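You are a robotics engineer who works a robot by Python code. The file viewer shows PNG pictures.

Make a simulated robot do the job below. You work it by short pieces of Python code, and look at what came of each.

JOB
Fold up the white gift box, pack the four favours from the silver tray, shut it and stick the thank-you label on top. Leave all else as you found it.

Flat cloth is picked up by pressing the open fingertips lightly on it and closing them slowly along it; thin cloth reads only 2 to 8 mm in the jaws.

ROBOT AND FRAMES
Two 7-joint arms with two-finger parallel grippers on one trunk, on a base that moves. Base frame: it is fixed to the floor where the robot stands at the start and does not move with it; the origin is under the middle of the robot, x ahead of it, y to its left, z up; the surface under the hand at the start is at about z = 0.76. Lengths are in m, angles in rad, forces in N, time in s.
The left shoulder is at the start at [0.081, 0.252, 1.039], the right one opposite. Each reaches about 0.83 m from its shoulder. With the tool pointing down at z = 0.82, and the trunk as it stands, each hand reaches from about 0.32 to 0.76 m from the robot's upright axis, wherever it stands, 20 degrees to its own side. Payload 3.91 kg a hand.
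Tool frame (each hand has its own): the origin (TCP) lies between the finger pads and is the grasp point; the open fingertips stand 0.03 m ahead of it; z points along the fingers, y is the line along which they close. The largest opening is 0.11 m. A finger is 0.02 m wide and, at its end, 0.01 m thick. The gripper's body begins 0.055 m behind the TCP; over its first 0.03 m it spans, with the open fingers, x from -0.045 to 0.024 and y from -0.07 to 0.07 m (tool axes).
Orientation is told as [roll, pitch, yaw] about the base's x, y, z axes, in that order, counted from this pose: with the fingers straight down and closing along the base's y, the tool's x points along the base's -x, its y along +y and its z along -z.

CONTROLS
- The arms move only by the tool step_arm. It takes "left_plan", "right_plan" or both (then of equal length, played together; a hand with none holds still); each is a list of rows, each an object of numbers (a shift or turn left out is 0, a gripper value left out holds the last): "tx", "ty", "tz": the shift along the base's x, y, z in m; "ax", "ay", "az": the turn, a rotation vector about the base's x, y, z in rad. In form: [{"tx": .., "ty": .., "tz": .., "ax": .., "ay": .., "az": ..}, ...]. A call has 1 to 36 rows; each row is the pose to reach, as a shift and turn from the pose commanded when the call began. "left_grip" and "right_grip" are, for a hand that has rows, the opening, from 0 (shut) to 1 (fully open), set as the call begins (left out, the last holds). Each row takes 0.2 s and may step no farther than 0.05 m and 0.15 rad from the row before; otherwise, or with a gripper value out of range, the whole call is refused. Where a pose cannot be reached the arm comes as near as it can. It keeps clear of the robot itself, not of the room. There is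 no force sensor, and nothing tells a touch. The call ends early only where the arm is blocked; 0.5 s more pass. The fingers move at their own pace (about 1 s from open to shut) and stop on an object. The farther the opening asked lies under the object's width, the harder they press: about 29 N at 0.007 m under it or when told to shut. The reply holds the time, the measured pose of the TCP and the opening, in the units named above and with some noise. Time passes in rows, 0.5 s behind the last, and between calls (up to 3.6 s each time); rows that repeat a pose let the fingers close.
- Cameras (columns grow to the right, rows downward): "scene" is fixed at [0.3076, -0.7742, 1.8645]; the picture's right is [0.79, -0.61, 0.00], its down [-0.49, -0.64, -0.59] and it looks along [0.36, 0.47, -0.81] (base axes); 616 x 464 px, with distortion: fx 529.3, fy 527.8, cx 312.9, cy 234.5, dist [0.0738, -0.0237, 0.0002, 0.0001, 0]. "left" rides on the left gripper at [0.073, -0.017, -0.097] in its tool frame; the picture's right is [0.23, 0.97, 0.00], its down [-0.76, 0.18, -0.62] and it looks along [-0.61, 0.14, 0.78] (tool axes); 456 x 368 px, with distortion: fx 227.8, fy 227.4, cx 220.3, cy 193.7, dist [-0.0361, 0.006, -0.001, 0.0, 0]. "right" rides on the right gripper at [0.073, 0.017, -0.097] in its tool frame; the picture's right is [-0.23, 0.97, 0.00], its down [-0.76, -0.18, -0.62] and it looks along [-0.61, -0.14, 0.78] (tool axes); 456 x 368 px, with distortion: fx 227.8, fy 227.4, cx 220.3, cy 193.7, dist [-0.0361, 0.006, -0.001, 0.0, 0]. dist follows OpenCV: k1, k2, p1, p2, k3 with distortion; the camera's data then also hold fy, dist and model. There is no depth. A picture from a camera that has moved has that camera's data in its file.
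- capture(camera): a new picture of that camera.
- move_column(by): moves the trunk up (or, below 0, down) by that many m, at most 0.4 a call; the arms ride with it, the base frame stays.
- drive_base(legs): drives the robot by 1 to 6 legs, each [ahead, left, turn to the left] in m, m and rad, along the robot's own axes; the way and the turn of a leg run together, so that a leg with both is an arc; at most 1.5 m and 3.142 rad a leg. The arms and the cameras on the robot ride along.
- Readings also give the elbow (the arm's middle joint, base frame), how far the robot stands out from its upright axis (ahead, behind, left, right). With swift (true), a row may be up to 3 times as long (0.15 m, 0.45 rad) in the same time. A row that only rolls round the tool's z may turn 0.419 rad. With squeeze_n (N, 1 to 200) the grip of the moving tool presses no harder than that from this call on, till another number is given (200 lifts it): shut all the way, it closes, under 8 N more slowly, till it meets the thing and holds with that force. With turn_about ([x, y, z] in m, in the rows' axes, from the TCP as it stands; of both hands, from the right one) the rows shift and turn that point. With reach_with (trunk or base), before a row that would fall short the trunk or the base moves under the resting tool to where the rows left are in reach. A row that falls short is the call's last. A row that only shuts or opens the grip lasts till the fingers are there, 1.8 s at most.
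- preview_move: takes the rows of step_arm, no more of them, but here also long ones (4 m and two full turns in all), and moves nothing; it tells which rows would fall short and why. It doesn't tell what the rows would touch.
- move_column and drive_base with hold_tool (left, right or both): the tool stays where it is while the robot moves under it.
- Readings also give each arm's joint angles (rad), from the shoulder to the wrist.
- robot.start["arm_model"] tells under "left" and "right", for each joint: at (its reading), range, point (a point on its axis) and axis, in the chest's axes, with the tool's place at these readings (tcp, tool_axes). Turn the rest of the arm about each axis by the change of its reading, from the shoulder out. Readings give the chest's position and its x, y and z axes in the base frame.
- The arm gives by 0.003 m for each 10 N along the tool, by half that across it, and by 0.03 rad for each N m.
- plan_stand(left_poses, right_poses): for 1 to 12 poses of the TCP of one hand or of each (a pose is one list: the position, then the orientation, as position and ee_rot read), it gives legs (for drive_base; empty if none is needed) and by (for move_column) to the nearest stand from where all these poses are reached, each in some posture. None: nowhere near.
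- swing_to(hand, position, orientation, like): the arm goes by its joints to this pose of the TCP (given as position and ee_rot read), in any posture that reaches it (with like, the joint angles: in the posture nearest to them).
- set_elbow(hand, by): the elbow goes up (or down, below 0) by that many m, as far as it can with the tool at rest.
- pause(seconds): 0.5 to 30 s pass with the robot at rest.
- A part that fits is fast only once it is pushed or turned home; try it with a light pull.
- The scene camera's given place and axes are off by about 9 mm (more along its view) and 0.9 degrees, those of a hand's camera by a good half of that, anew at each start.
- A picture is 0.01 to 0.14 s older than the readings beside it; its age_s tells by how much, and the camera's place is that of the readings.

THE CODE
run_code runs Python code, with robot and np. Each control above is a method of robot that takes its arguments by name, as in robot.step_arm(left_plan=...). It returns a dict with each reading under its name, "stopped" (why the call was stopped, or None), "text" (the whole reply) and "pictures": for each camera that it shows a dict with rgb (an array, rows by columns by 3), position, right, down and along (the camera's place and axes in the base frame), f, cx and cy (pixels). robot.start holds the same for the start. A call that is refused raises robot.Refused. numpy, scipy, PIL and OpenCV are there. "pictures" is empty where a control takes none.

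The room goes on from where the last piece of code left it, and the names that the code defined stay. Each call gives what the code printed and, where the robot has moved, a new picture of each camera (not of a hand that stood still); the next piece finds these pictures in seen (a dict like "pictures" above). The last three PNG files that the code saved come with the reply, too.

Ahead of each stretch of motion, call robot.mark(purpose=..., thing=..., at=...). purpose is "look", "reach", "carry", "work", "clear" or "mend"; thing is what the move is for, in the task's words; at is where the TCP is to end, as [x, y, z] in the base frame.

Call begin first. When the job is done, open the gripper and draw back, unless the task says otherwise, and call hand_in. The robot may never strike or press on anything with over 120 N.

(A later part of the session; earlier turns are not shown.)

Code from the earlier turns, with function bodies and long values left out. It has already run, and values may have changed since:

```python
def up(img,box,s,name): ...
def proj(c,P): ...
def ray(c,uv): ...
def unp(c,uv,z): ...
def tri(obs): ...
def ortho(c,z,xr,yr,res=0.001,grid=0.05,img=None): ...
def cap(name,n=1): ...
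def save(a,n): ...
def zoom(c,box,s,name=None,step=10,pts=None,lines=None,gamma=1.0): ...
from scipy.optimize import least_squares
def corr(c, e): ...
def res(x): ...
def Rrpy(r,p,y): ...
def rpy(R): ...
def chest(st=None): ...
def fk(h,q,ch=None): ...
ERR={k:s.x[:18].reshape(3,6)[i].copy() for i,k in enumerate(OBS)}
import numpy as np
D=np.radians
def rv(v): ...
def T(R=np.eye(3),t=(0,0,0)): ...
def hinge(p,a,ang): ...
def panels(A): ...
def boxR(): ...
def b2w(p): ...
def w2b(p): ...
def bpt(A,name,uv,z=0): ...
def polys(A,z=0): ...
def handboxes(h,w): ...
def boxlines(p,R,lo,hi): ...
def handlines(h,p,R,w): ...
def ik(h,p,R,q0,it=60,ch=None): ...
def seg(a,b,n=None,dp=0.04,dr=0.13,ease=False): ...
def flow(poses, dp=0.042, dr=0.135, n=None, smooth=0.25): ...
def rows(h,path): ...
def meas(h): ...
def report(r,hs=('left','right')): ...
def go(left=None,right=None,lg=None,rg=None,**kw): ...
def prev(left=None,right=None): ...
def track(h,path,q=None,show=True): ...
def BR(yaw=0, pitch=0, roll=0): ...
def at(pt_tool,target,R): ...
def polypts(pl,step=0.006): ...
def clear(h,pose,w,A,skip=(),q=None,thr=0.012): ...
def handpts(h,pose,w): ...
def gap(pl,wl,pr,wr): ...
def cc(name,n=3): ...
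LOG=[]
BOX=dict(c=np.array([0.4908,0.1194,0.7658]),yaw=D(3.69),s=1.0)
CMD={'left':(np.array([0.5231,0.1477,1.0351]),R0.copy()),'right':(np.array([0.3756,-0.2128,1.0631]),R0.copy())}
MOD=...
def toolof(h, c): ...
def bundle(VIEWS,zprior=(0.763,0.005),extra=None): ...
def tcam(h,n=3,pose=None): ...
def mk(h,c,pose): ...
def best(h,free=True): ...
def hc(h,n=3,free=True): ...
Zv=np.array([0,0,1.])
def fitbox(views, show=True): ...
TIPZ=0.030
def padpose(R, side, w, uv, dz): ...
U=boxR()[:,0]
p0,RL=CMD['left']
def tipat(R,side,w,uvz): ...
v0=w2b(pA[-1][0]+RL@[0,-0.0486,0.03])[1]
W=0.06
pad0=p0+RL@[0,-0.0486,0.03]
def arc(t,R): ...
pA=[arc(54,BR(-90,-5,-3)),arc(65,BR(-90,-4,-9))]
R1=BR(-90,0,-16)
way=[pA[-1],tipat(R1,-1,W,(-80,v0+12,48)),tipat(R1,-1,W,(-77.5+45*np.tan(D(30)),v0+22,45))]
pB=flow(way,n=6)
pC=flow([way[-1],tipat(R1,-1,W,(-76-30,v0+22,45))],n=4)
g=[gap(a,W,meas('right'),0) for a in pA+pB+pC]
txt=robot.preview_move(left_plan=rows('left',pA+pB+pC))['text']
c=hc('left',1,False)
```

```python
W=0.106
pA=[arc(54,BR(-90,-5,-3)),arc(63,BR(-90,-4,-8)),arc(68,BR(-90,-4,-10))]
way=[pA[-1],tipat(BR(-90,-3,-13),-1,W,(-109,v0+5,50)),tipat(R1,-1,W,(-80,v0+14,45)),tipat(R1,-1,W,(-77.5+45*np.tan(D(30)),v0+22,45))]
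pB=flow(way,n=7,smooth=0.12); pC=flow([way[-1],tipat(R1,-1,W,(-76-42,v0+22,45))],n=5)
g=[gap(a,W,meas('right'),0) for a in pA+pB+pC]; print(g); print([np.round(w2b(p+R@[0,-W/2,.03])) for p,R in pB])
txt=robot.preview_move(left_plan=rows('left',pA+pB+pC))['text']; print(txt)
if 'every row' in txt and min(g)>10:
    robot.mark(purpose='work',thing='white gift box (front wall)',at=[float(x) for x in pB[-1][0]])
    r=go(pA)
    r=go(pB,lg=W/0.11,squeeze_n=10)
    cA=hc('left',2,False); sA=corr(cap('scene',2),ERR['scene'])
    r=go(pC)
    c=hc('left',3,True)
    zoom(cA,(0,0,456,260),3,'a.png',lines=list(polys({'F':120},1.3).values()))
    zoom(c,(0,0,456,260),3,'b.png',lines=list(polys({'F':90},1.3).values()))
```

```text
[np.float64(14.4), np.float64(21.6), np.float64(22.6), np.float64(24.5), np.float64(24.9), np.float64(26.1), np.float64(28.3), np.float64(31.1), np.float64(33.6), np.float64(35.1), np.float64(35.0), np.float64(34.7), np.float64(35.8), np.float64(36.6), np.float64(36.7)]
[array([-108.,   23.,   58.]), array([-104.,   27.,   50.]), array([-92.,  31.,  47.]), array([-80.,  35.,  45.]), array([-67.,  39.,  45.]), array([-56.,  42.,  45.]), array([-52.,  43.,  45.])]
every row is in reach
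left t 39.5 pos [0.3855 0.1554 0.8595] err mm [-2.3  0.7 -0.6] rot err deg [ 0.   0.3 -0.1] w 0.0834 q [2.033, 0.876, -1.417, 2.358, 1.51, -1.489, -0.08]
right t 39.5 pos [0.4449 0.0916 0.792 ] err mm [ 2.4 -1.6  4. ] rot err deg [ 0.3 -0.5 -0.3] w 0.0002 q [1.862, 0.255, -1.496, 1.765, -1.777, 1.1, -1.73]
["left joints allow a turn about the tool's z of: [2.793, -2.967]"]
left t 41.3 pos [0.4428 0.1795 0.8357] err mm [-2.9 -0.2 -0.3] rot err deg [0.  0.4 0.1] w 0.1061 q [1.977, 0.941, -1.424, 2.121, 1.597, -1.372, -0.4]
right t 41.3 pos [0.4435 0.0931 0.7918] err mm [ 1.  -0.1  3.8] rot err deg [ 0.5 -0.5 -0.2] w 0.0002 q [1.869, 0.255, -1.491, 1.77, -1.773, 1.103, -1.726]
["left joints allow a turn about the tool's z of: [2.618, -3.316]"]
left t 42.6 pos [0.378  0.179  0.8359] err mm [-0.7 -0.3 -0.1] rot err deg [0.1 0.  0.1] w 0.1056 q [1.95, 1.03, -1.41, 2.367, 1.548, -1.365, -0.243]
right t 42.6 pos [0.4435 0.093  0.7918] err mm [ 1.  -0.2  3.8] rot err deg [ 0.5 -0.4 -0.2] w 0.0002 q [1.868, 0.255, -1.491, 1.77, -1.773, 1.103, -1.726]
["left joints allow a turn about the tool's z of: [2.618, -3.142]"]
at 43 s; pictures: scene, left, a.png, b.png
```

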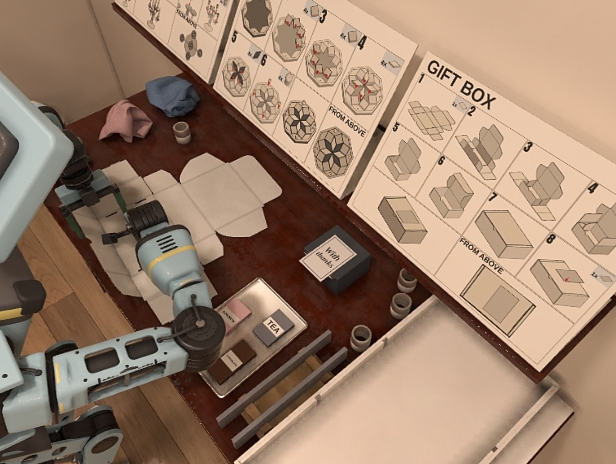

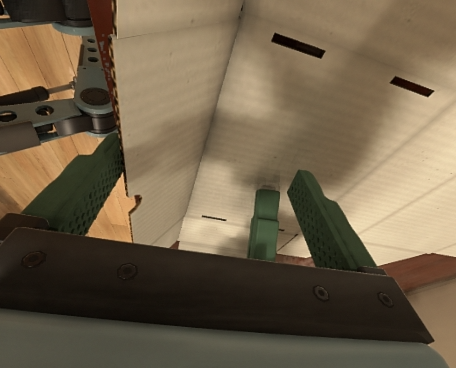

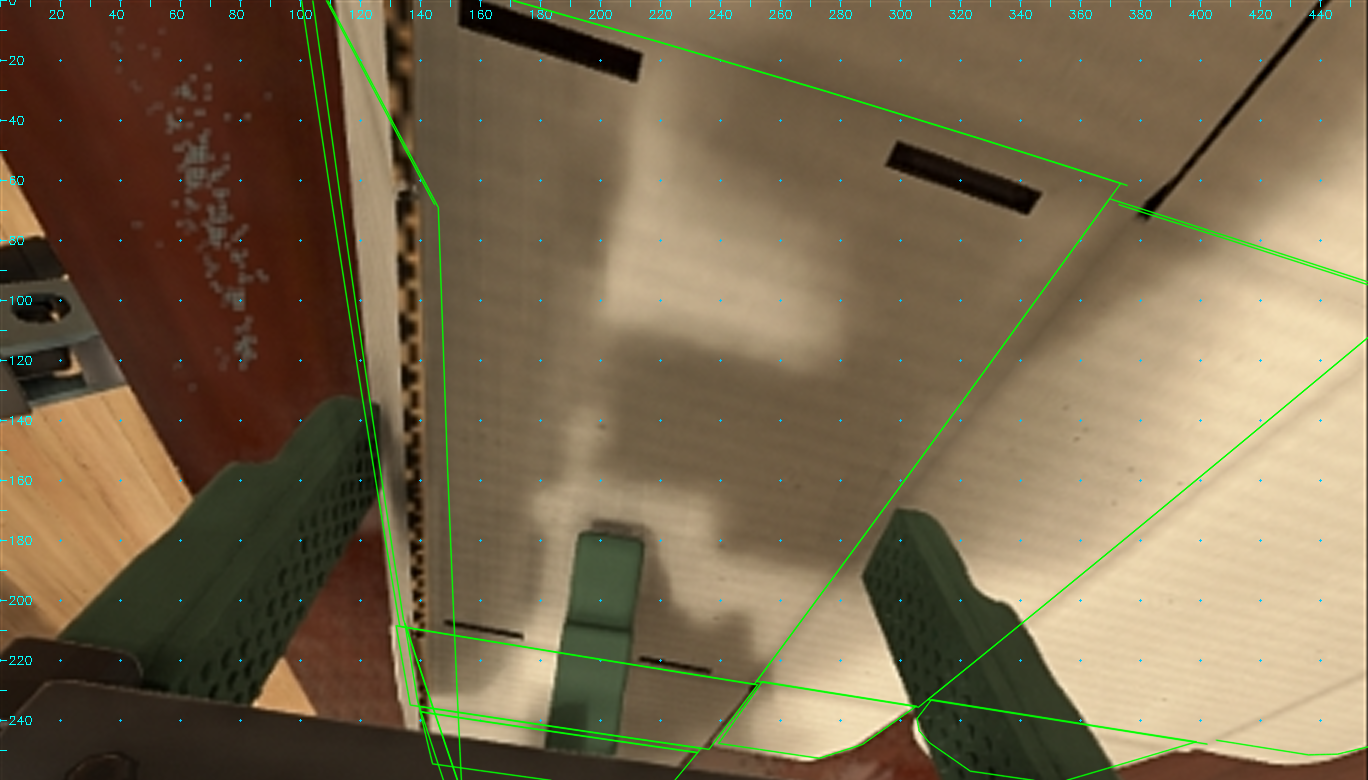

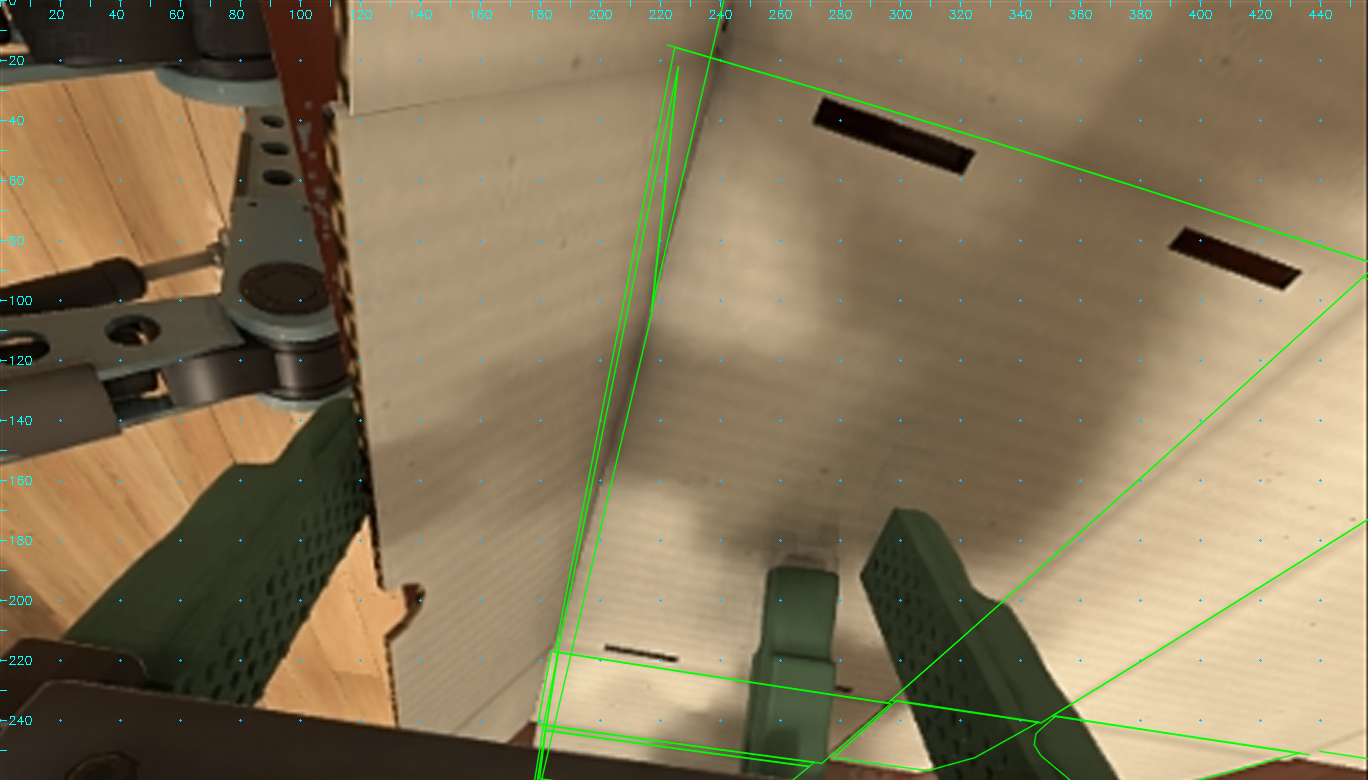

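```python
def fitall(obs,A,free,movebox=True,show=True,prior=None):
    # obs: (camera, panel, (u,v,z) mm, pixel) points, or (camera, panel, [(u,v,z),(u,v,z)], pixel) for a pixel on an edge
    A=dict(A); c0=BOX['c'].copy(); y0=BOX['yaw']
    def res(x):
        if movebox: BOX['c'][:2]=x[:2]; BOX['yaw']=x[2]
        for k,v in zip(free,x[3:]): A[k]=v
        Pn=panels(A); r=[]
        for c,n,p,uv in obs:
            p=np.array(p,float); M=Pn[n][0]
            if p.ndim==1: r+=list(proj(c,b2w(M[:3,:3]@p+M[:3,3]))-uv)
            else:
                a,b=b2w(p@M[:3,:3].T+M[:3,3]); nn=np.cross(a-c['position'],b-c['position']); r.append(c['f']*nn@ray(c,uv)/np.linalg.norm(nn))
        r+=list((x[:3]-[c0[0],c0[1],y0])*([20,20,3] if movebox else 1e3))
        r+=list((x[3:]-x0[3:])*0.01)
        return np.array(r)
    x0=np.r_[c0[:2],y0,[A.get(k,0) for k in free]]
    s=least_squares(res,x0,x_scale=[.01,.01,.05]+[5]*len(free)); res(s.x)
    if show: print('box',np.round(BOX['c'][:2],4),round(np.degrees(BOX['yaw']),2),{k:round(A[k],1) for k in free},'res',np.round(s.fun[:len(s.fun)-3-len(free)],1))
    return A
def bo(c,**k): return [(c,'base',(*MOD[n],1.3),uv) for n,uv in k.items()]
topF=[(-153.7,-100,1.3),(-153.7,100,1.3)]
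A=fitall(bo(cA,sLf1=(213.5,22.5),sLb0=(297,51),sLb1=(345,68),cLb=(381,72),sRf1=(174,212),sRb0=(213.5,220),sRb1=(236.5,223.5))+[(cA,'F',topF,(138.5,100)),(cA,'F',topF,(140.5,180))],{'F':115},['F'])
print(w2b(LOG[-2]['left_position']+Rrpy(*LOG[-2]['left_ee_rot'])@[0,-0.053,0.03]))
A=fitall(bo(c,sLf0=(272.5,36.5),sLf1=(323,54.5),sLb0=(392,79),sLb1=(431,93),sRf0=(201.5,216),sRf1=(226,220))+[(c,'F',topF,(117,100)),(c,'F',topF,(124,160)),(c,'F',(-153.7,105.3,1.3),(112.5,35)),(c,'F',(-143.6,-1,1.3),(141,199))],{'F':55},['F'])
print(w2b(meas('left')[0]+meas('left')[1]@[0,-0.0528,0.03]),w2b(bpt(A,'F',(-153.7,40),-1.3)))
c4=hc('left',4); 
save(np.hstack([zoom(c4,(90,0,160,240),5.5,step=10),zoom(cA,(90,0,160,240),5.5),zoom(cap('scene',5),(60,150,170,320),1320/170)[:1320]]),'a.png')
```

```text
box [0.4479 0.13  ] -1.9 {'F': np.float64(112.9)} res [ 0.1 -0.1  0.4 -0.1 -0.2 -0.2 -0.7  0.5  0.6 -0.5 -0.1 -1.2  0.6 -0.4
  0.  -0. ]
[-59.10866214  38.51505474  45.12117633]
box [0.4481 0.1302] -2.12 {'F': np.float64(55.6)} res [ 0.6 -0.6  0.5 -0.7  0.7  0.3  0.5  0.9 -0.6 -0.9 -0.8 -0.5 -0.5  0.2
 -1.   1.  -0.2  0.5]
[-123.28117098   35.28615001   44.90606218] [-120.97711119   40.           63.37222948]
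at 43 s; pictures: a.png
```

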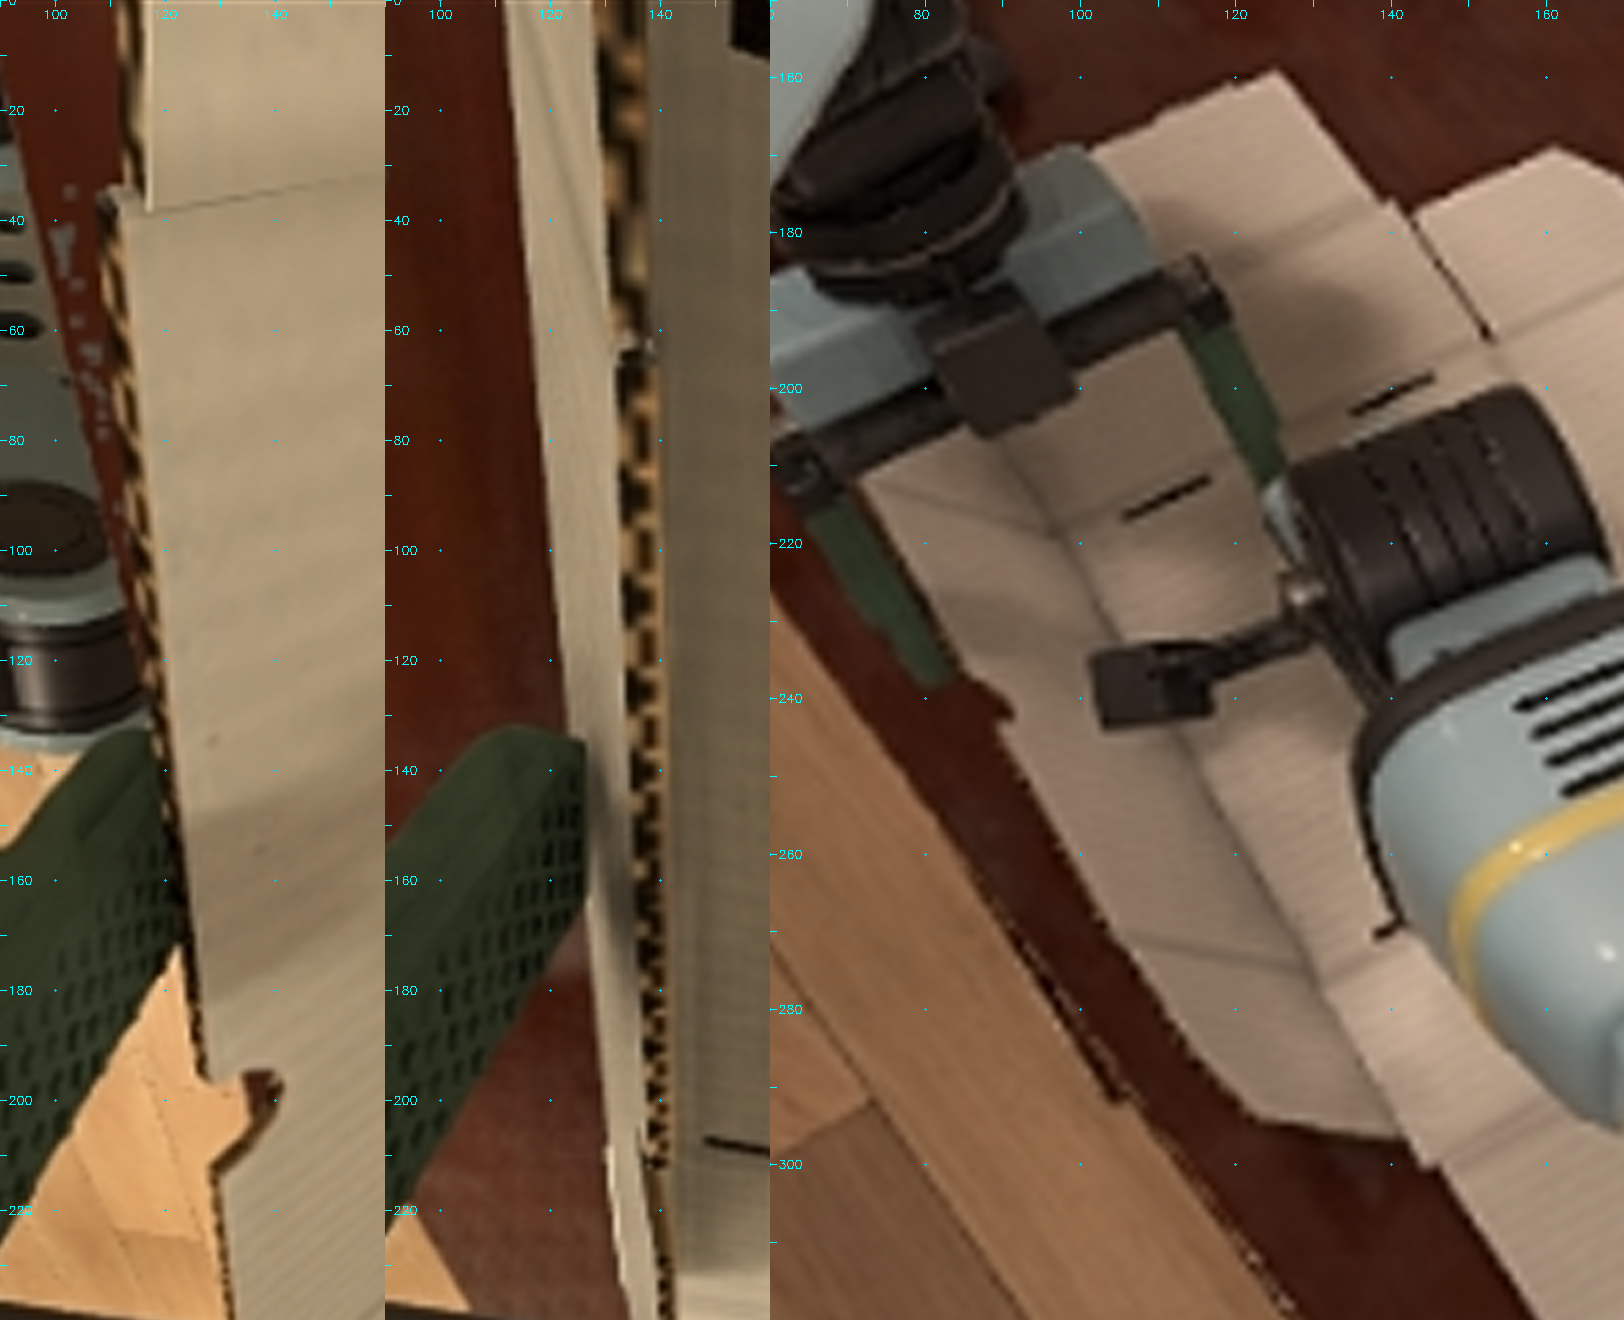

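```python
U=boxR()[:,0]; V=boxR()[:,1]
p,R=CMD['left']; t=(p-0.012*U,R)
robot.mark(purpose='clear',thing='white gift box (front wall)',at=[float(x) for x in t[0]])
r=go(flow([CMD['left'],t],n=2))
c=hc('left',3,True)
zoom(c,(0,0,456,260),3,'a.png',lines=list(polys(A,1.3).values()))
for l in LOG: print(l['t'],np.round((fk('left',l['left_joint angles'],chest(l))[0]-l['left_position'])*1000,1),l['chest position'])
```

```text
left t 43.4 pos [0.3652 0.1808 0.8358] err mm [-1.5  1.1 -0.2] rot err deg [0.1 0.1 0.1] w 0.1056 q [1.941, 1.045, -1.408, 2.409, 1.539, -1.363, -0.216]
right t 43.4 pos [0.4435 0.093  0.7918] err mm [ 1.  -0.2  3.8] rot err deg [ 0.5 -0.4 -0.2] w 0.0002 q [1.868, 0.255, -1.491, 1.77, -1.773, 1.103, -1.726]
["left joints allow a turn about the tool's z of: [2.793, -3.142]"]
3.7 [-1.1 -1.7 -0.3] [0.0632, -0.0013, 1.0504]
5.0 [-1.4 -1.7 -0.8] [0.0627, -0.0015, 1.0505]
5.9 [-0.1 -1.8 -0.1] [0.0627, -0.0015, 1.0504]
8.1 [-1.4 -1.3  0.3] [0.0629, -0.0014, 1.0504]
12.3 [-1.1  0.8 -0.8] [0.0633, 0.001, 1.0483]
17.7 [ 0.1  0.6 -0.6] [0.063, 0.001, 1.0483]
19.2 [-0.9  1.  -1.1] [0.0633, 0.001, 1.0483]
25.9 [-1.   2.4 -1.6] [0.0633, 0.001, 1.0484]
27.0 [-0.9  1.8 -0.6] [0.0636, 0.0009, 1.0484]
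28.1 [-0.2  1.6 -0. ] [0.0635, 0.0009, 1.0484]
29.7 [-0.6 -0.8  0.3] [0.063, -0.0003, 1.0521]
39.5 [ 0.3 -1.4  0.2] [0.0632, -0.0003, 1.0521]
41.3 [ 0.5  1.  -1. ] [0.0634, 0.0003, 1.0492]
42.6 [-0.1  1.1  0.5] [0.0636, 0.0003, 1.0493]
43.4 [ 0.3 -0.6 -0.3] [0.0637, 0.0003, 1.0493]
at 43 s; pictures: scene, left, a.png
```

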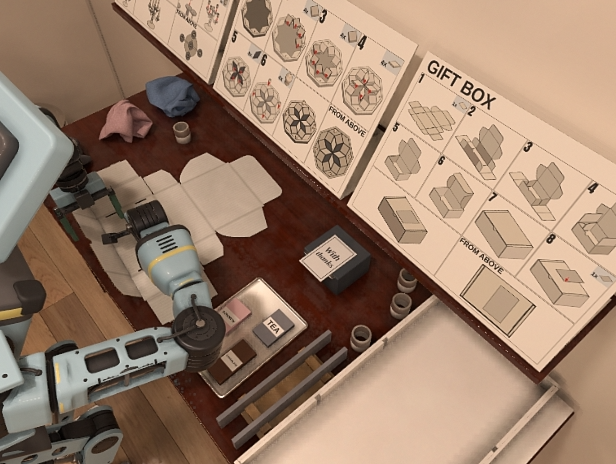

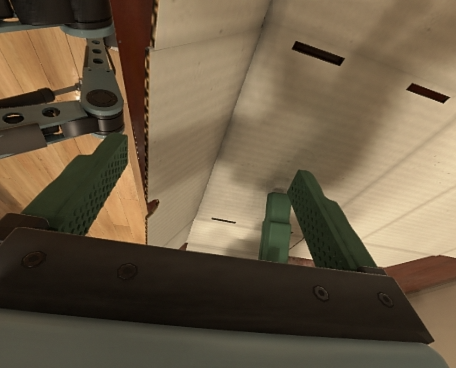

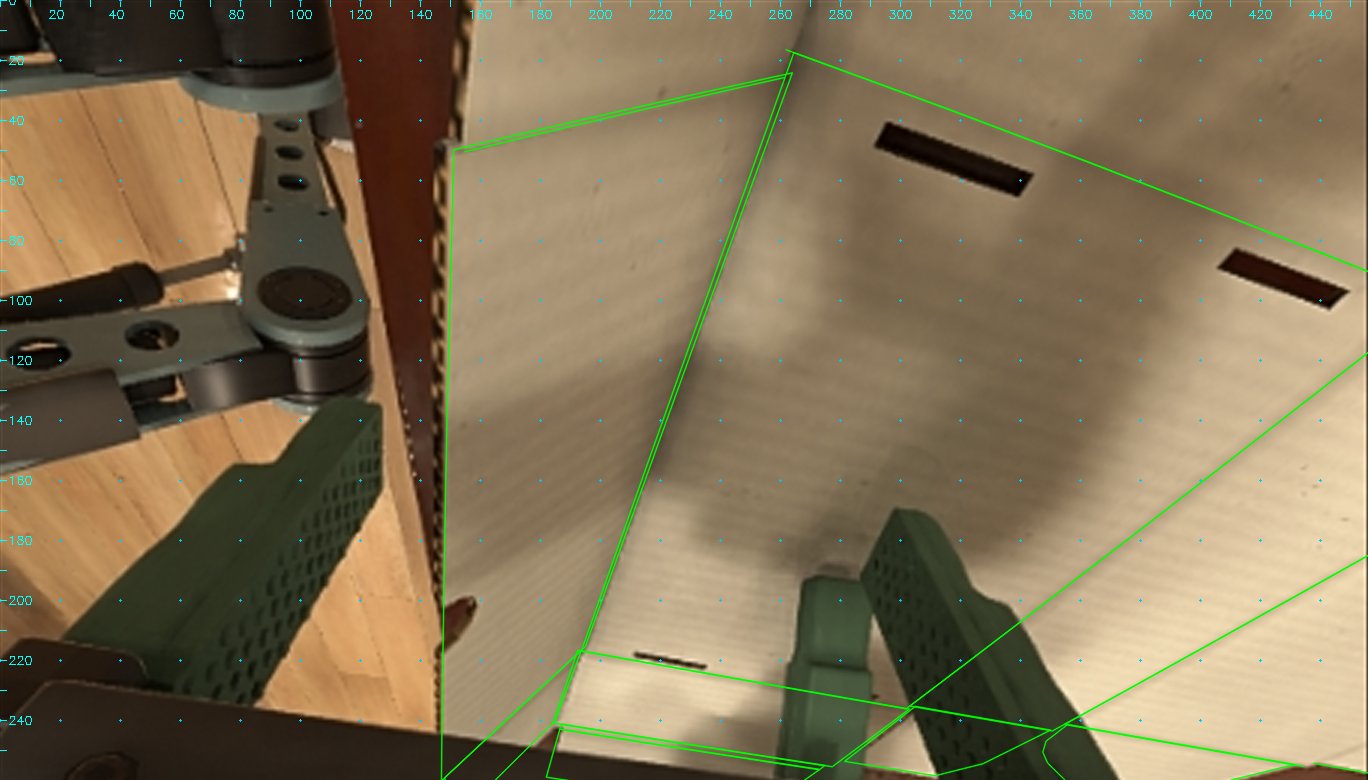

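```python
TZ=0.7607
def press(R,uv,depth,w=0.0,top=0.0025):
    cs=[np.array([x,y,TIPZ]) for x in(-.0095,.0095) for y in(-w/2-.0068,w/2+.0068)]
    k=min(cs,key=lambda q:(R@q)[2]); t=b2w((*uv,0)); t[2]=TZ+top-depth
    return at(k,t,R)
RH=BR(0,14,32); hold=press(RH,(50,-25),0.007)
pr,Rr0=CMD['right']
pR=[(np.array([0.4435,0.093,0.799]),Rr0)]+flow([(np.array([0.4435,0.093,0.799]),Rr0),(hold[0]+[0,0,0.014],RH)],n=3)+[(hold[0]+[0,0,0.004],RH),hold]
W=0.07; R1=BR(-90,0,-16)
def wallpt(th,r,off=-1.6):  # point on the outer face of the front wall
    return (-76-r*np.cos(D(th))+off*np.sin(D(th)), r*np.sin(D(th))+off*np.cos(D(th)))
def cor(R,w,u,v,z): return at((0.009,-w/2,TIPZ),b2w((u,v,z)),R)
arcL=[cor(R1,W,wallpt(t,60)[0],45,wallpt(t,60)[1]) for t in (90,102,114,126,136,144,148)]
way=[cor(R1,W,-126,45,48),cor(R1,W,-100,45,54)]+arcL
pL0=flow([CMD['left'],way[0]],n=6); pL1=flow(way,n=10,smooth=0.1)
back=flow([way[-1]]+arcL[-2::-1]+[cor(R1,W,-104,45,56)],n=7,smooth=0.1)
track('left',pL0+pL1); track('right',pR)
print([gap(a,W,b,0) for a,b in zip(pL0,pR)],[gap(a,W,hold,0) for a in pL1])
for F in (60,90,110,130,150): print(F,clear('right',hold,0,{'F':F},skip=('base',),thr=0.015))
print(clear('left',way[-1],W,{'F':148},thr=0.015))
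print(robot.preview_move(left_plan=rows('left',pL0+pL1),right_plan=rows('right',pR+[hold]*10))['text'])
```

```text
left ik worst 0.0001 q [ 1.95  0.9  -1.41  2.06  1.58 -1.38 -0.47] elbow [0.307 0.494 0.995]
right ik worst 0.0001 q [ 1.84  0.18 -1.41  1.41 -1.45  1.2  -2.06] elbow [ 0.398 -0.282  0.939]
[np.float64(33.0), np.float64(33.7), np.float64(53.6), np.float64(66.0), np.float64(70.8), np.float64(73.2)] [np.float64(68.1), np.float64(59.5), np.float64(53.0), np.float64(48.1), np.float64(44.8), np.float64(42.6), np.float64(39.5), np.float64(35.8), np.float64(32.2), np.float64(31.0)]
60 []
90 []
110 []
130 []
150 []
[('F', 'f-', np.float64(1.6))]
every row is in reach
at 43 s; pictures: scene
```

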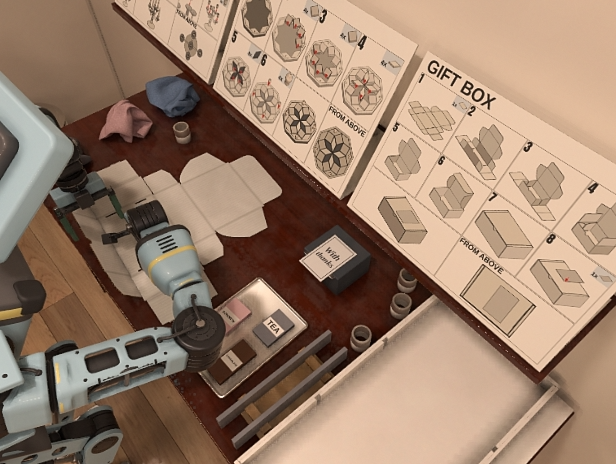

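```python
robot.mark(purpose='reach',thing='white gift box (hold the base clear of the wall)',at=[float(x) for x in hold[0]])
r=go(None,pR)
pL1=flow([CMD['left']]+way[1:],n=10,smooth=0.1)
robot.mark(purpose='work',thing='white gift box (over-fold the front wall)',at=[float(x) for x in pL1[-1][0]])
r=go(pL1,lg=W/0.11,squeeze_n=10)
cA=hc('left',2,False); rA=hc('right',1,False)
robot.mark(purpose='clear',thing='white gift box (front wall)',at=[float(x) for x in back[-1][0]])
r=go(back)
c=hc('left',3,True)
zoom(cA,(0,0,456,260),3,'a.png',lines=list(polys({'F':148},1.3).values()))
zoom(c,(0,0,456,260),3,'b.png',lines=list(polys({'F':90},1.3).values()))
```

```text
left t 44.9 pos [0.3651 0.1804 0.836 ] err mm [-1.6  0.7  0. ] rot err deg [ 0.1  0.  -0.2] w 0.1056 q [1.941, 1.044, -1.41, 2.409, 1.539, -1.363, -0.218]
right t 44.9 pos [0.4953 0.0916 0.7915] err mm [ 0.1 -0.7  5.1] rot err deg [ 0.5 -0.2  0. ] w 0.0002 q [1.834, 0.182, -1.391, 1.412, -1.459, 1.204, -2.056]
["right joints allow a turn about the tool's z of: [5.934, -0.873]"]
left t 47.4 pos [0.4559 0.176  0.829 ] err mm [-2.7  1.2  2.5] rot err deg [ 0.1  1.  -0.3] w 0.0761 q [1.953, 0.897, -1.407, 2.049, 1.606, -1.391, -0.482]
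right t 47.4 pos [0.4955 0.0907 0.7921] err mm [ 0.3 -1.6  5.7] rot err deg [ 0.5 -0.2 -0.1] w 0.0002 q [1.834, 0.183, -1.391, 1.414, -1.457, 1.204, -2.056]
["left joints allow a turn about the tool's z of: [2.443, -3.491]"]
left t 49.9 pos [0.3785 0.1756 0.8507] err mm [-1.5 -2.1  1.2] rot err deg [-0.1 -0.1  0.2] w 0.0716 q [1.967, 1.018, -1.386, 2.353, 1.593, -1.389, -0.286]
right t 49.9 pos [0.4953 0.0909 0.7914] err mm [ 0.1 -1.4  5. ] rot err deg [ 0.4 -0.1 -0. ] w 0.0002 q [1.833, 0.183, -1.393, 1.412, -1.459, 1.204, -2.058]
["left joints allow a turn about the tool's z of: [2.618, -3.142]"]
at 50 s; pictures: scene, right, left, a.png, b.png
```

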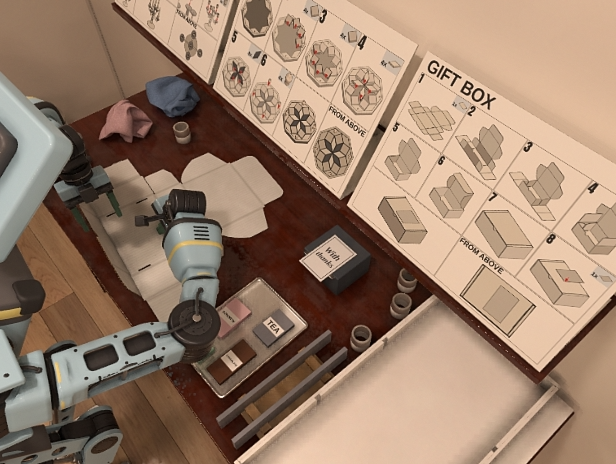

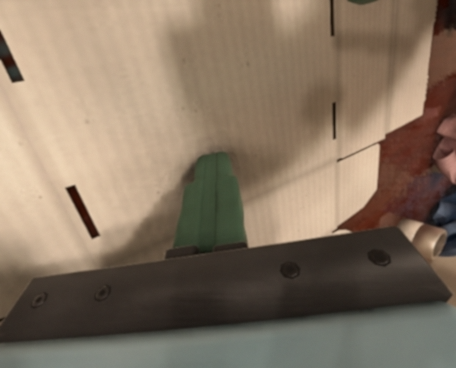

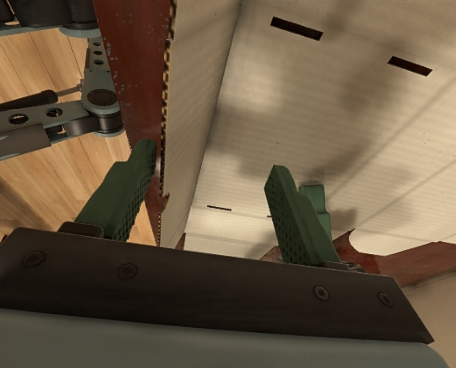

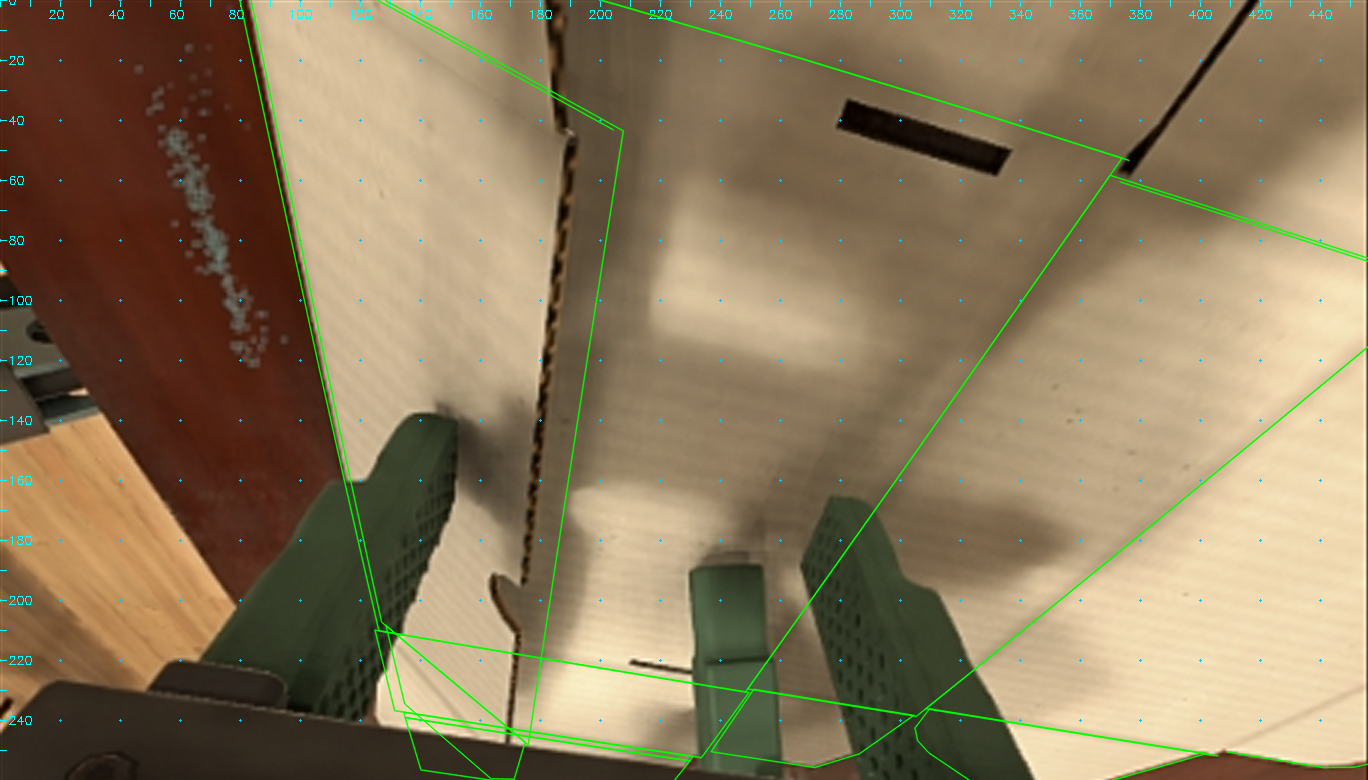

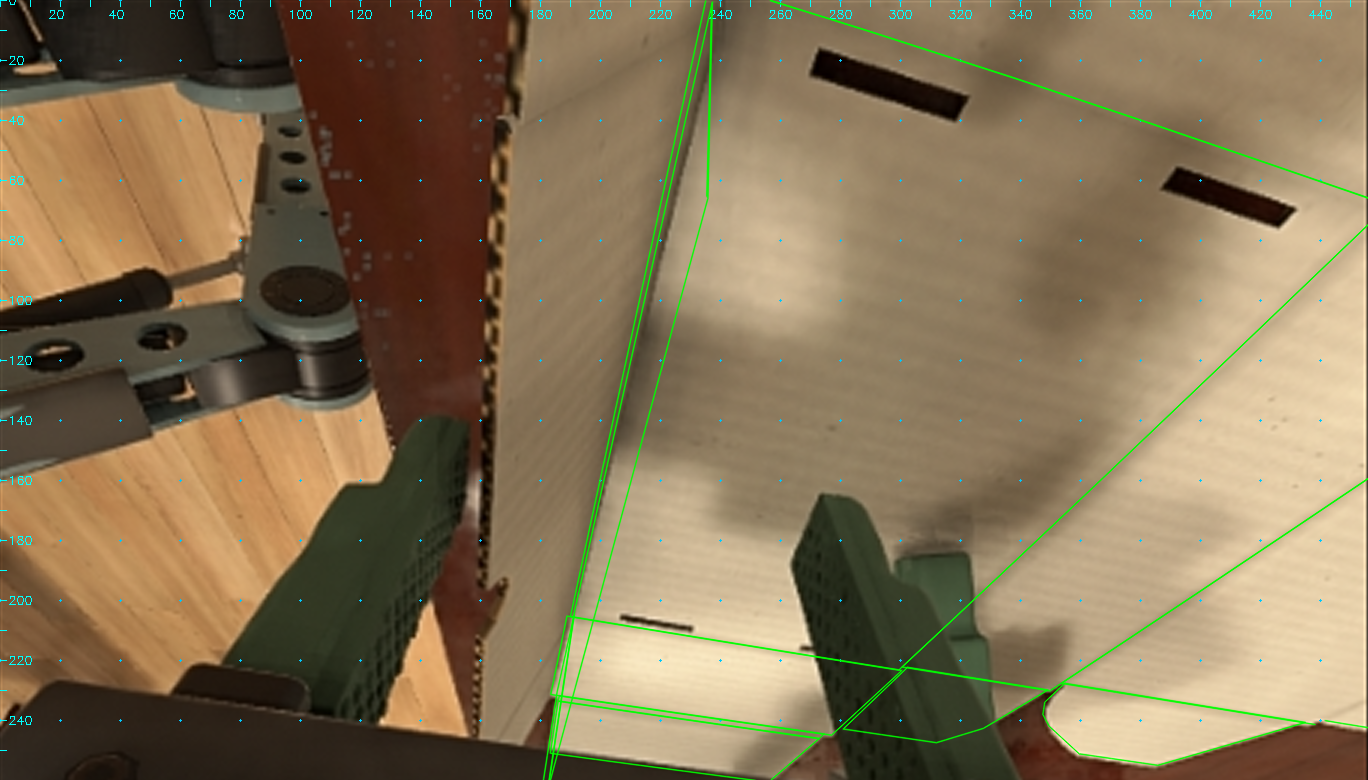

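```python
A=fitall(bo(cA,sLb0=(280.5,37.5),sLb1=(335,54),cLb=(375,57.5),sRb0=(210,221))+[(cA,'F',topF,(187,100)),(cA,'F',topF,(178.5,180)),(cA,'F',(-153.7,105.3,1.3),(192.5,45))],{'F':135},['F'])
A=fitall(bo(c,sLf0=(271.5,20.5),sLf1=(321,36),sLb0=(389.5,59),sLb1=(429.5,72.5),sRf0=(206.5,205.7),sRf1=(231,209.5))+[(c,'F',topF,(167.5,100)),(c,'F',topF,(163,180)),(c,'F',(-153.7,105.3,1.3),(170.5,39.5)),(c,'F',(-143.6,-1,1.3),(169,196))],{'F':72},['F'])
zoom(rA,(0,0,456,260),3,'a.png')
```

```text
box [0.4489 0.1313] -2.16 {'F': np.float64(140.6)} res [-0.1  0.1 -0.3 -0.1  0.2 -0.   0.4  0.   0.2  0.5  0.5  0. ]
box [0.4495 0.1299] -2.79 {'F': np.float64(71.0)} res [ 0.2 -0.7 -0.  -0.2  0.6  0.1  0.   0.3  0.2 -0.8 -0.5 -0.4  0.4  0.1
  0.1  0.8 -0.2 -0. ]
at 50 s; pictures: a.png
```

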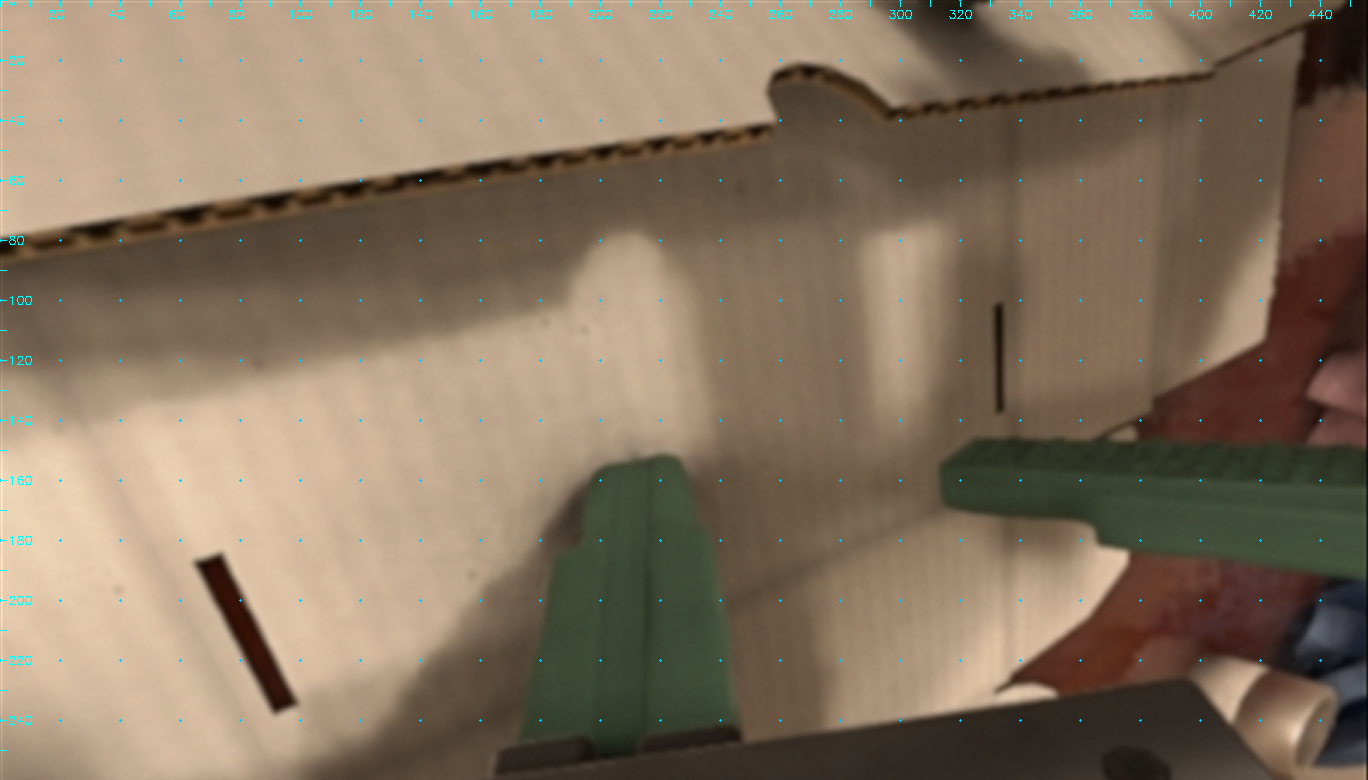

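```python
R1=BR(-90,0,-16)
def fa(t,r=61): u,z=wallpt(t,r); return cor(R1,W,u,45,z)
pL1=flow([CMD['left']]+[fa(t) for t in (90,102,114,126,138,150,163)],n=8,smooth=0.1)
print([gap(a,W,hold,0) for a in pL1+[fa(178)]],clear('left',fa(178),W,{'F':175},thr=0.01))
robot.mark(purpose='work',thing='white gift box (crease the front wall flat)',at=[float(x) for x in fa(176)[0]])
r=go(pL1,lg=W/0.11,squeeze_n=200)
cA=hc('left',2,False); rA=hc('right',1,False)
zoom(cA,(0,0,456,260),3,'a.png',lines=list(polys({'F':160},1.3).values()))
```

```text
[np.float64(55.8), np.float64(49.0), np.float64(44.9), np.float64(42.0), np.float64(37.5), np.float64(31.7), np.float64(25.4), np.float64(22.9), np.float64(16.5)] [('base', 'f+', np.float64(3.5)), ('base', 'f-', np.float64(3.6)), ('F', 'f-', np.float64(0.0))]
left t 52.0 pos [0.4642 0.174  0.8242] err mm [-4.2  0.  11.6] rot err deg [-0.   2.1 -0.1] w 0.0724 q [1.939, 0.873, -1.415, 1.995, 1.613, -1.393, -0.518]
right t 52.0 pos [0.4952 0.091  0.7916] err mm [ 0.  -1.3  5.2] rot err deg [ 0.6 -0.6 -0.1] w 0.0002 q [1.831, 0.182, -1.395, 1.408, -1.463, 1.199, -2.059]
["left joints allow a turn about the tool's z of: [2.443, -3.491]"]
at 52 s; pictures: scene, left, a.png
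```

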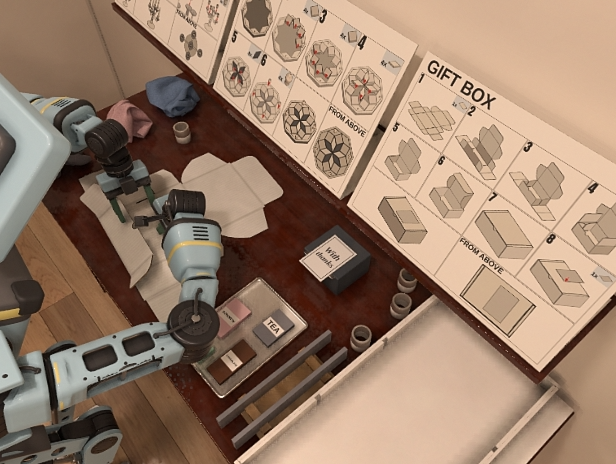

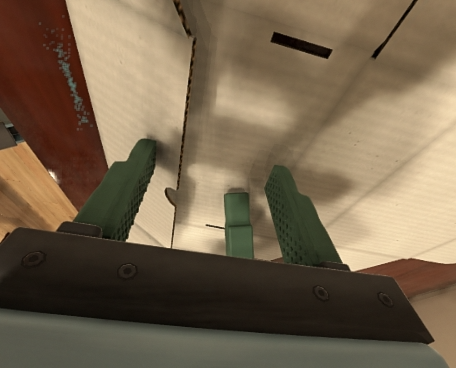

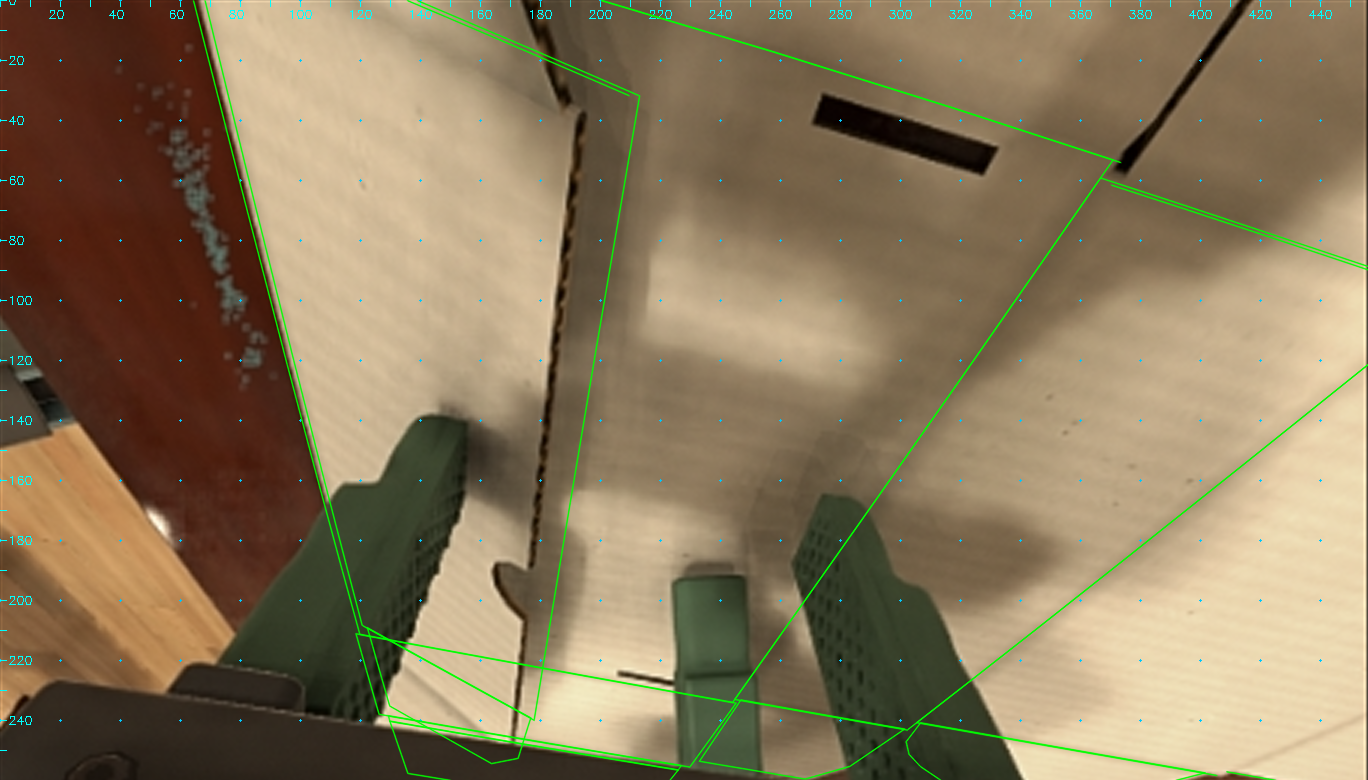

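```python
back=flow([CMD['left']]+[fa(t) for t in (150,138,126,114,102,90)]+[cor(R1,W,-104,45,54)],n=7,smooth=0.1)
robot.mark(purpose='clear',thing='white gift box (front wall)',at=[float(x) for x in back[-1][0]])
r=go(back)
A=fitall(bo(cA,sLb0=(272.5,36),sLb1=(330.5,53.5),cLb=(373,57.5),sRb0=(205.7,224.5))+[(cA,'F',topF,(188,100)),(cA,'F',topF,(179,180)),(cA,'F',(-153.7,105.3,1.3),(195.5,37))],{'F':145},['F'])
c=hc('left',3,True)
zoom(c,(0,0,456,260),3,'b.png',lines=list(polys({'F':75},1.3).values())); zoom(rA,(0,0,456,260),3,'a.png')
```

```text
left t 54.2 pos [0.3797 0.1783 0.8471] err mm [-2.2  0.1 -0.4] rot err deg [ 0.2 -0.   0.1] w 0.0701 q [1.962, 1.014, -1.391, 2.34, 1.592, -1.388, -0.307]
right t 54.2 pos [0.4954 0.0911 0.7914] err mm [ 0.2 -1.2  5. ] rot err deg [ 0.4 -0.2  0.1] w 0.0002 q [1.831, 0.182, -1.395, 1.41, -1.459, 1.203, -2.059]
["left joints allow a turn about the tool's z of: [2.618, -3.316]"]
box [0.4507 0.1312] -2.63 {'F': np.float64(148.7)} res [ 0.2  0.  -0.3  0.   0.   0.   0.3 -0.7 -0.1  0.  -0.  -0. ]
at 54 s; pictures: scene, left, b.png, a.png
```

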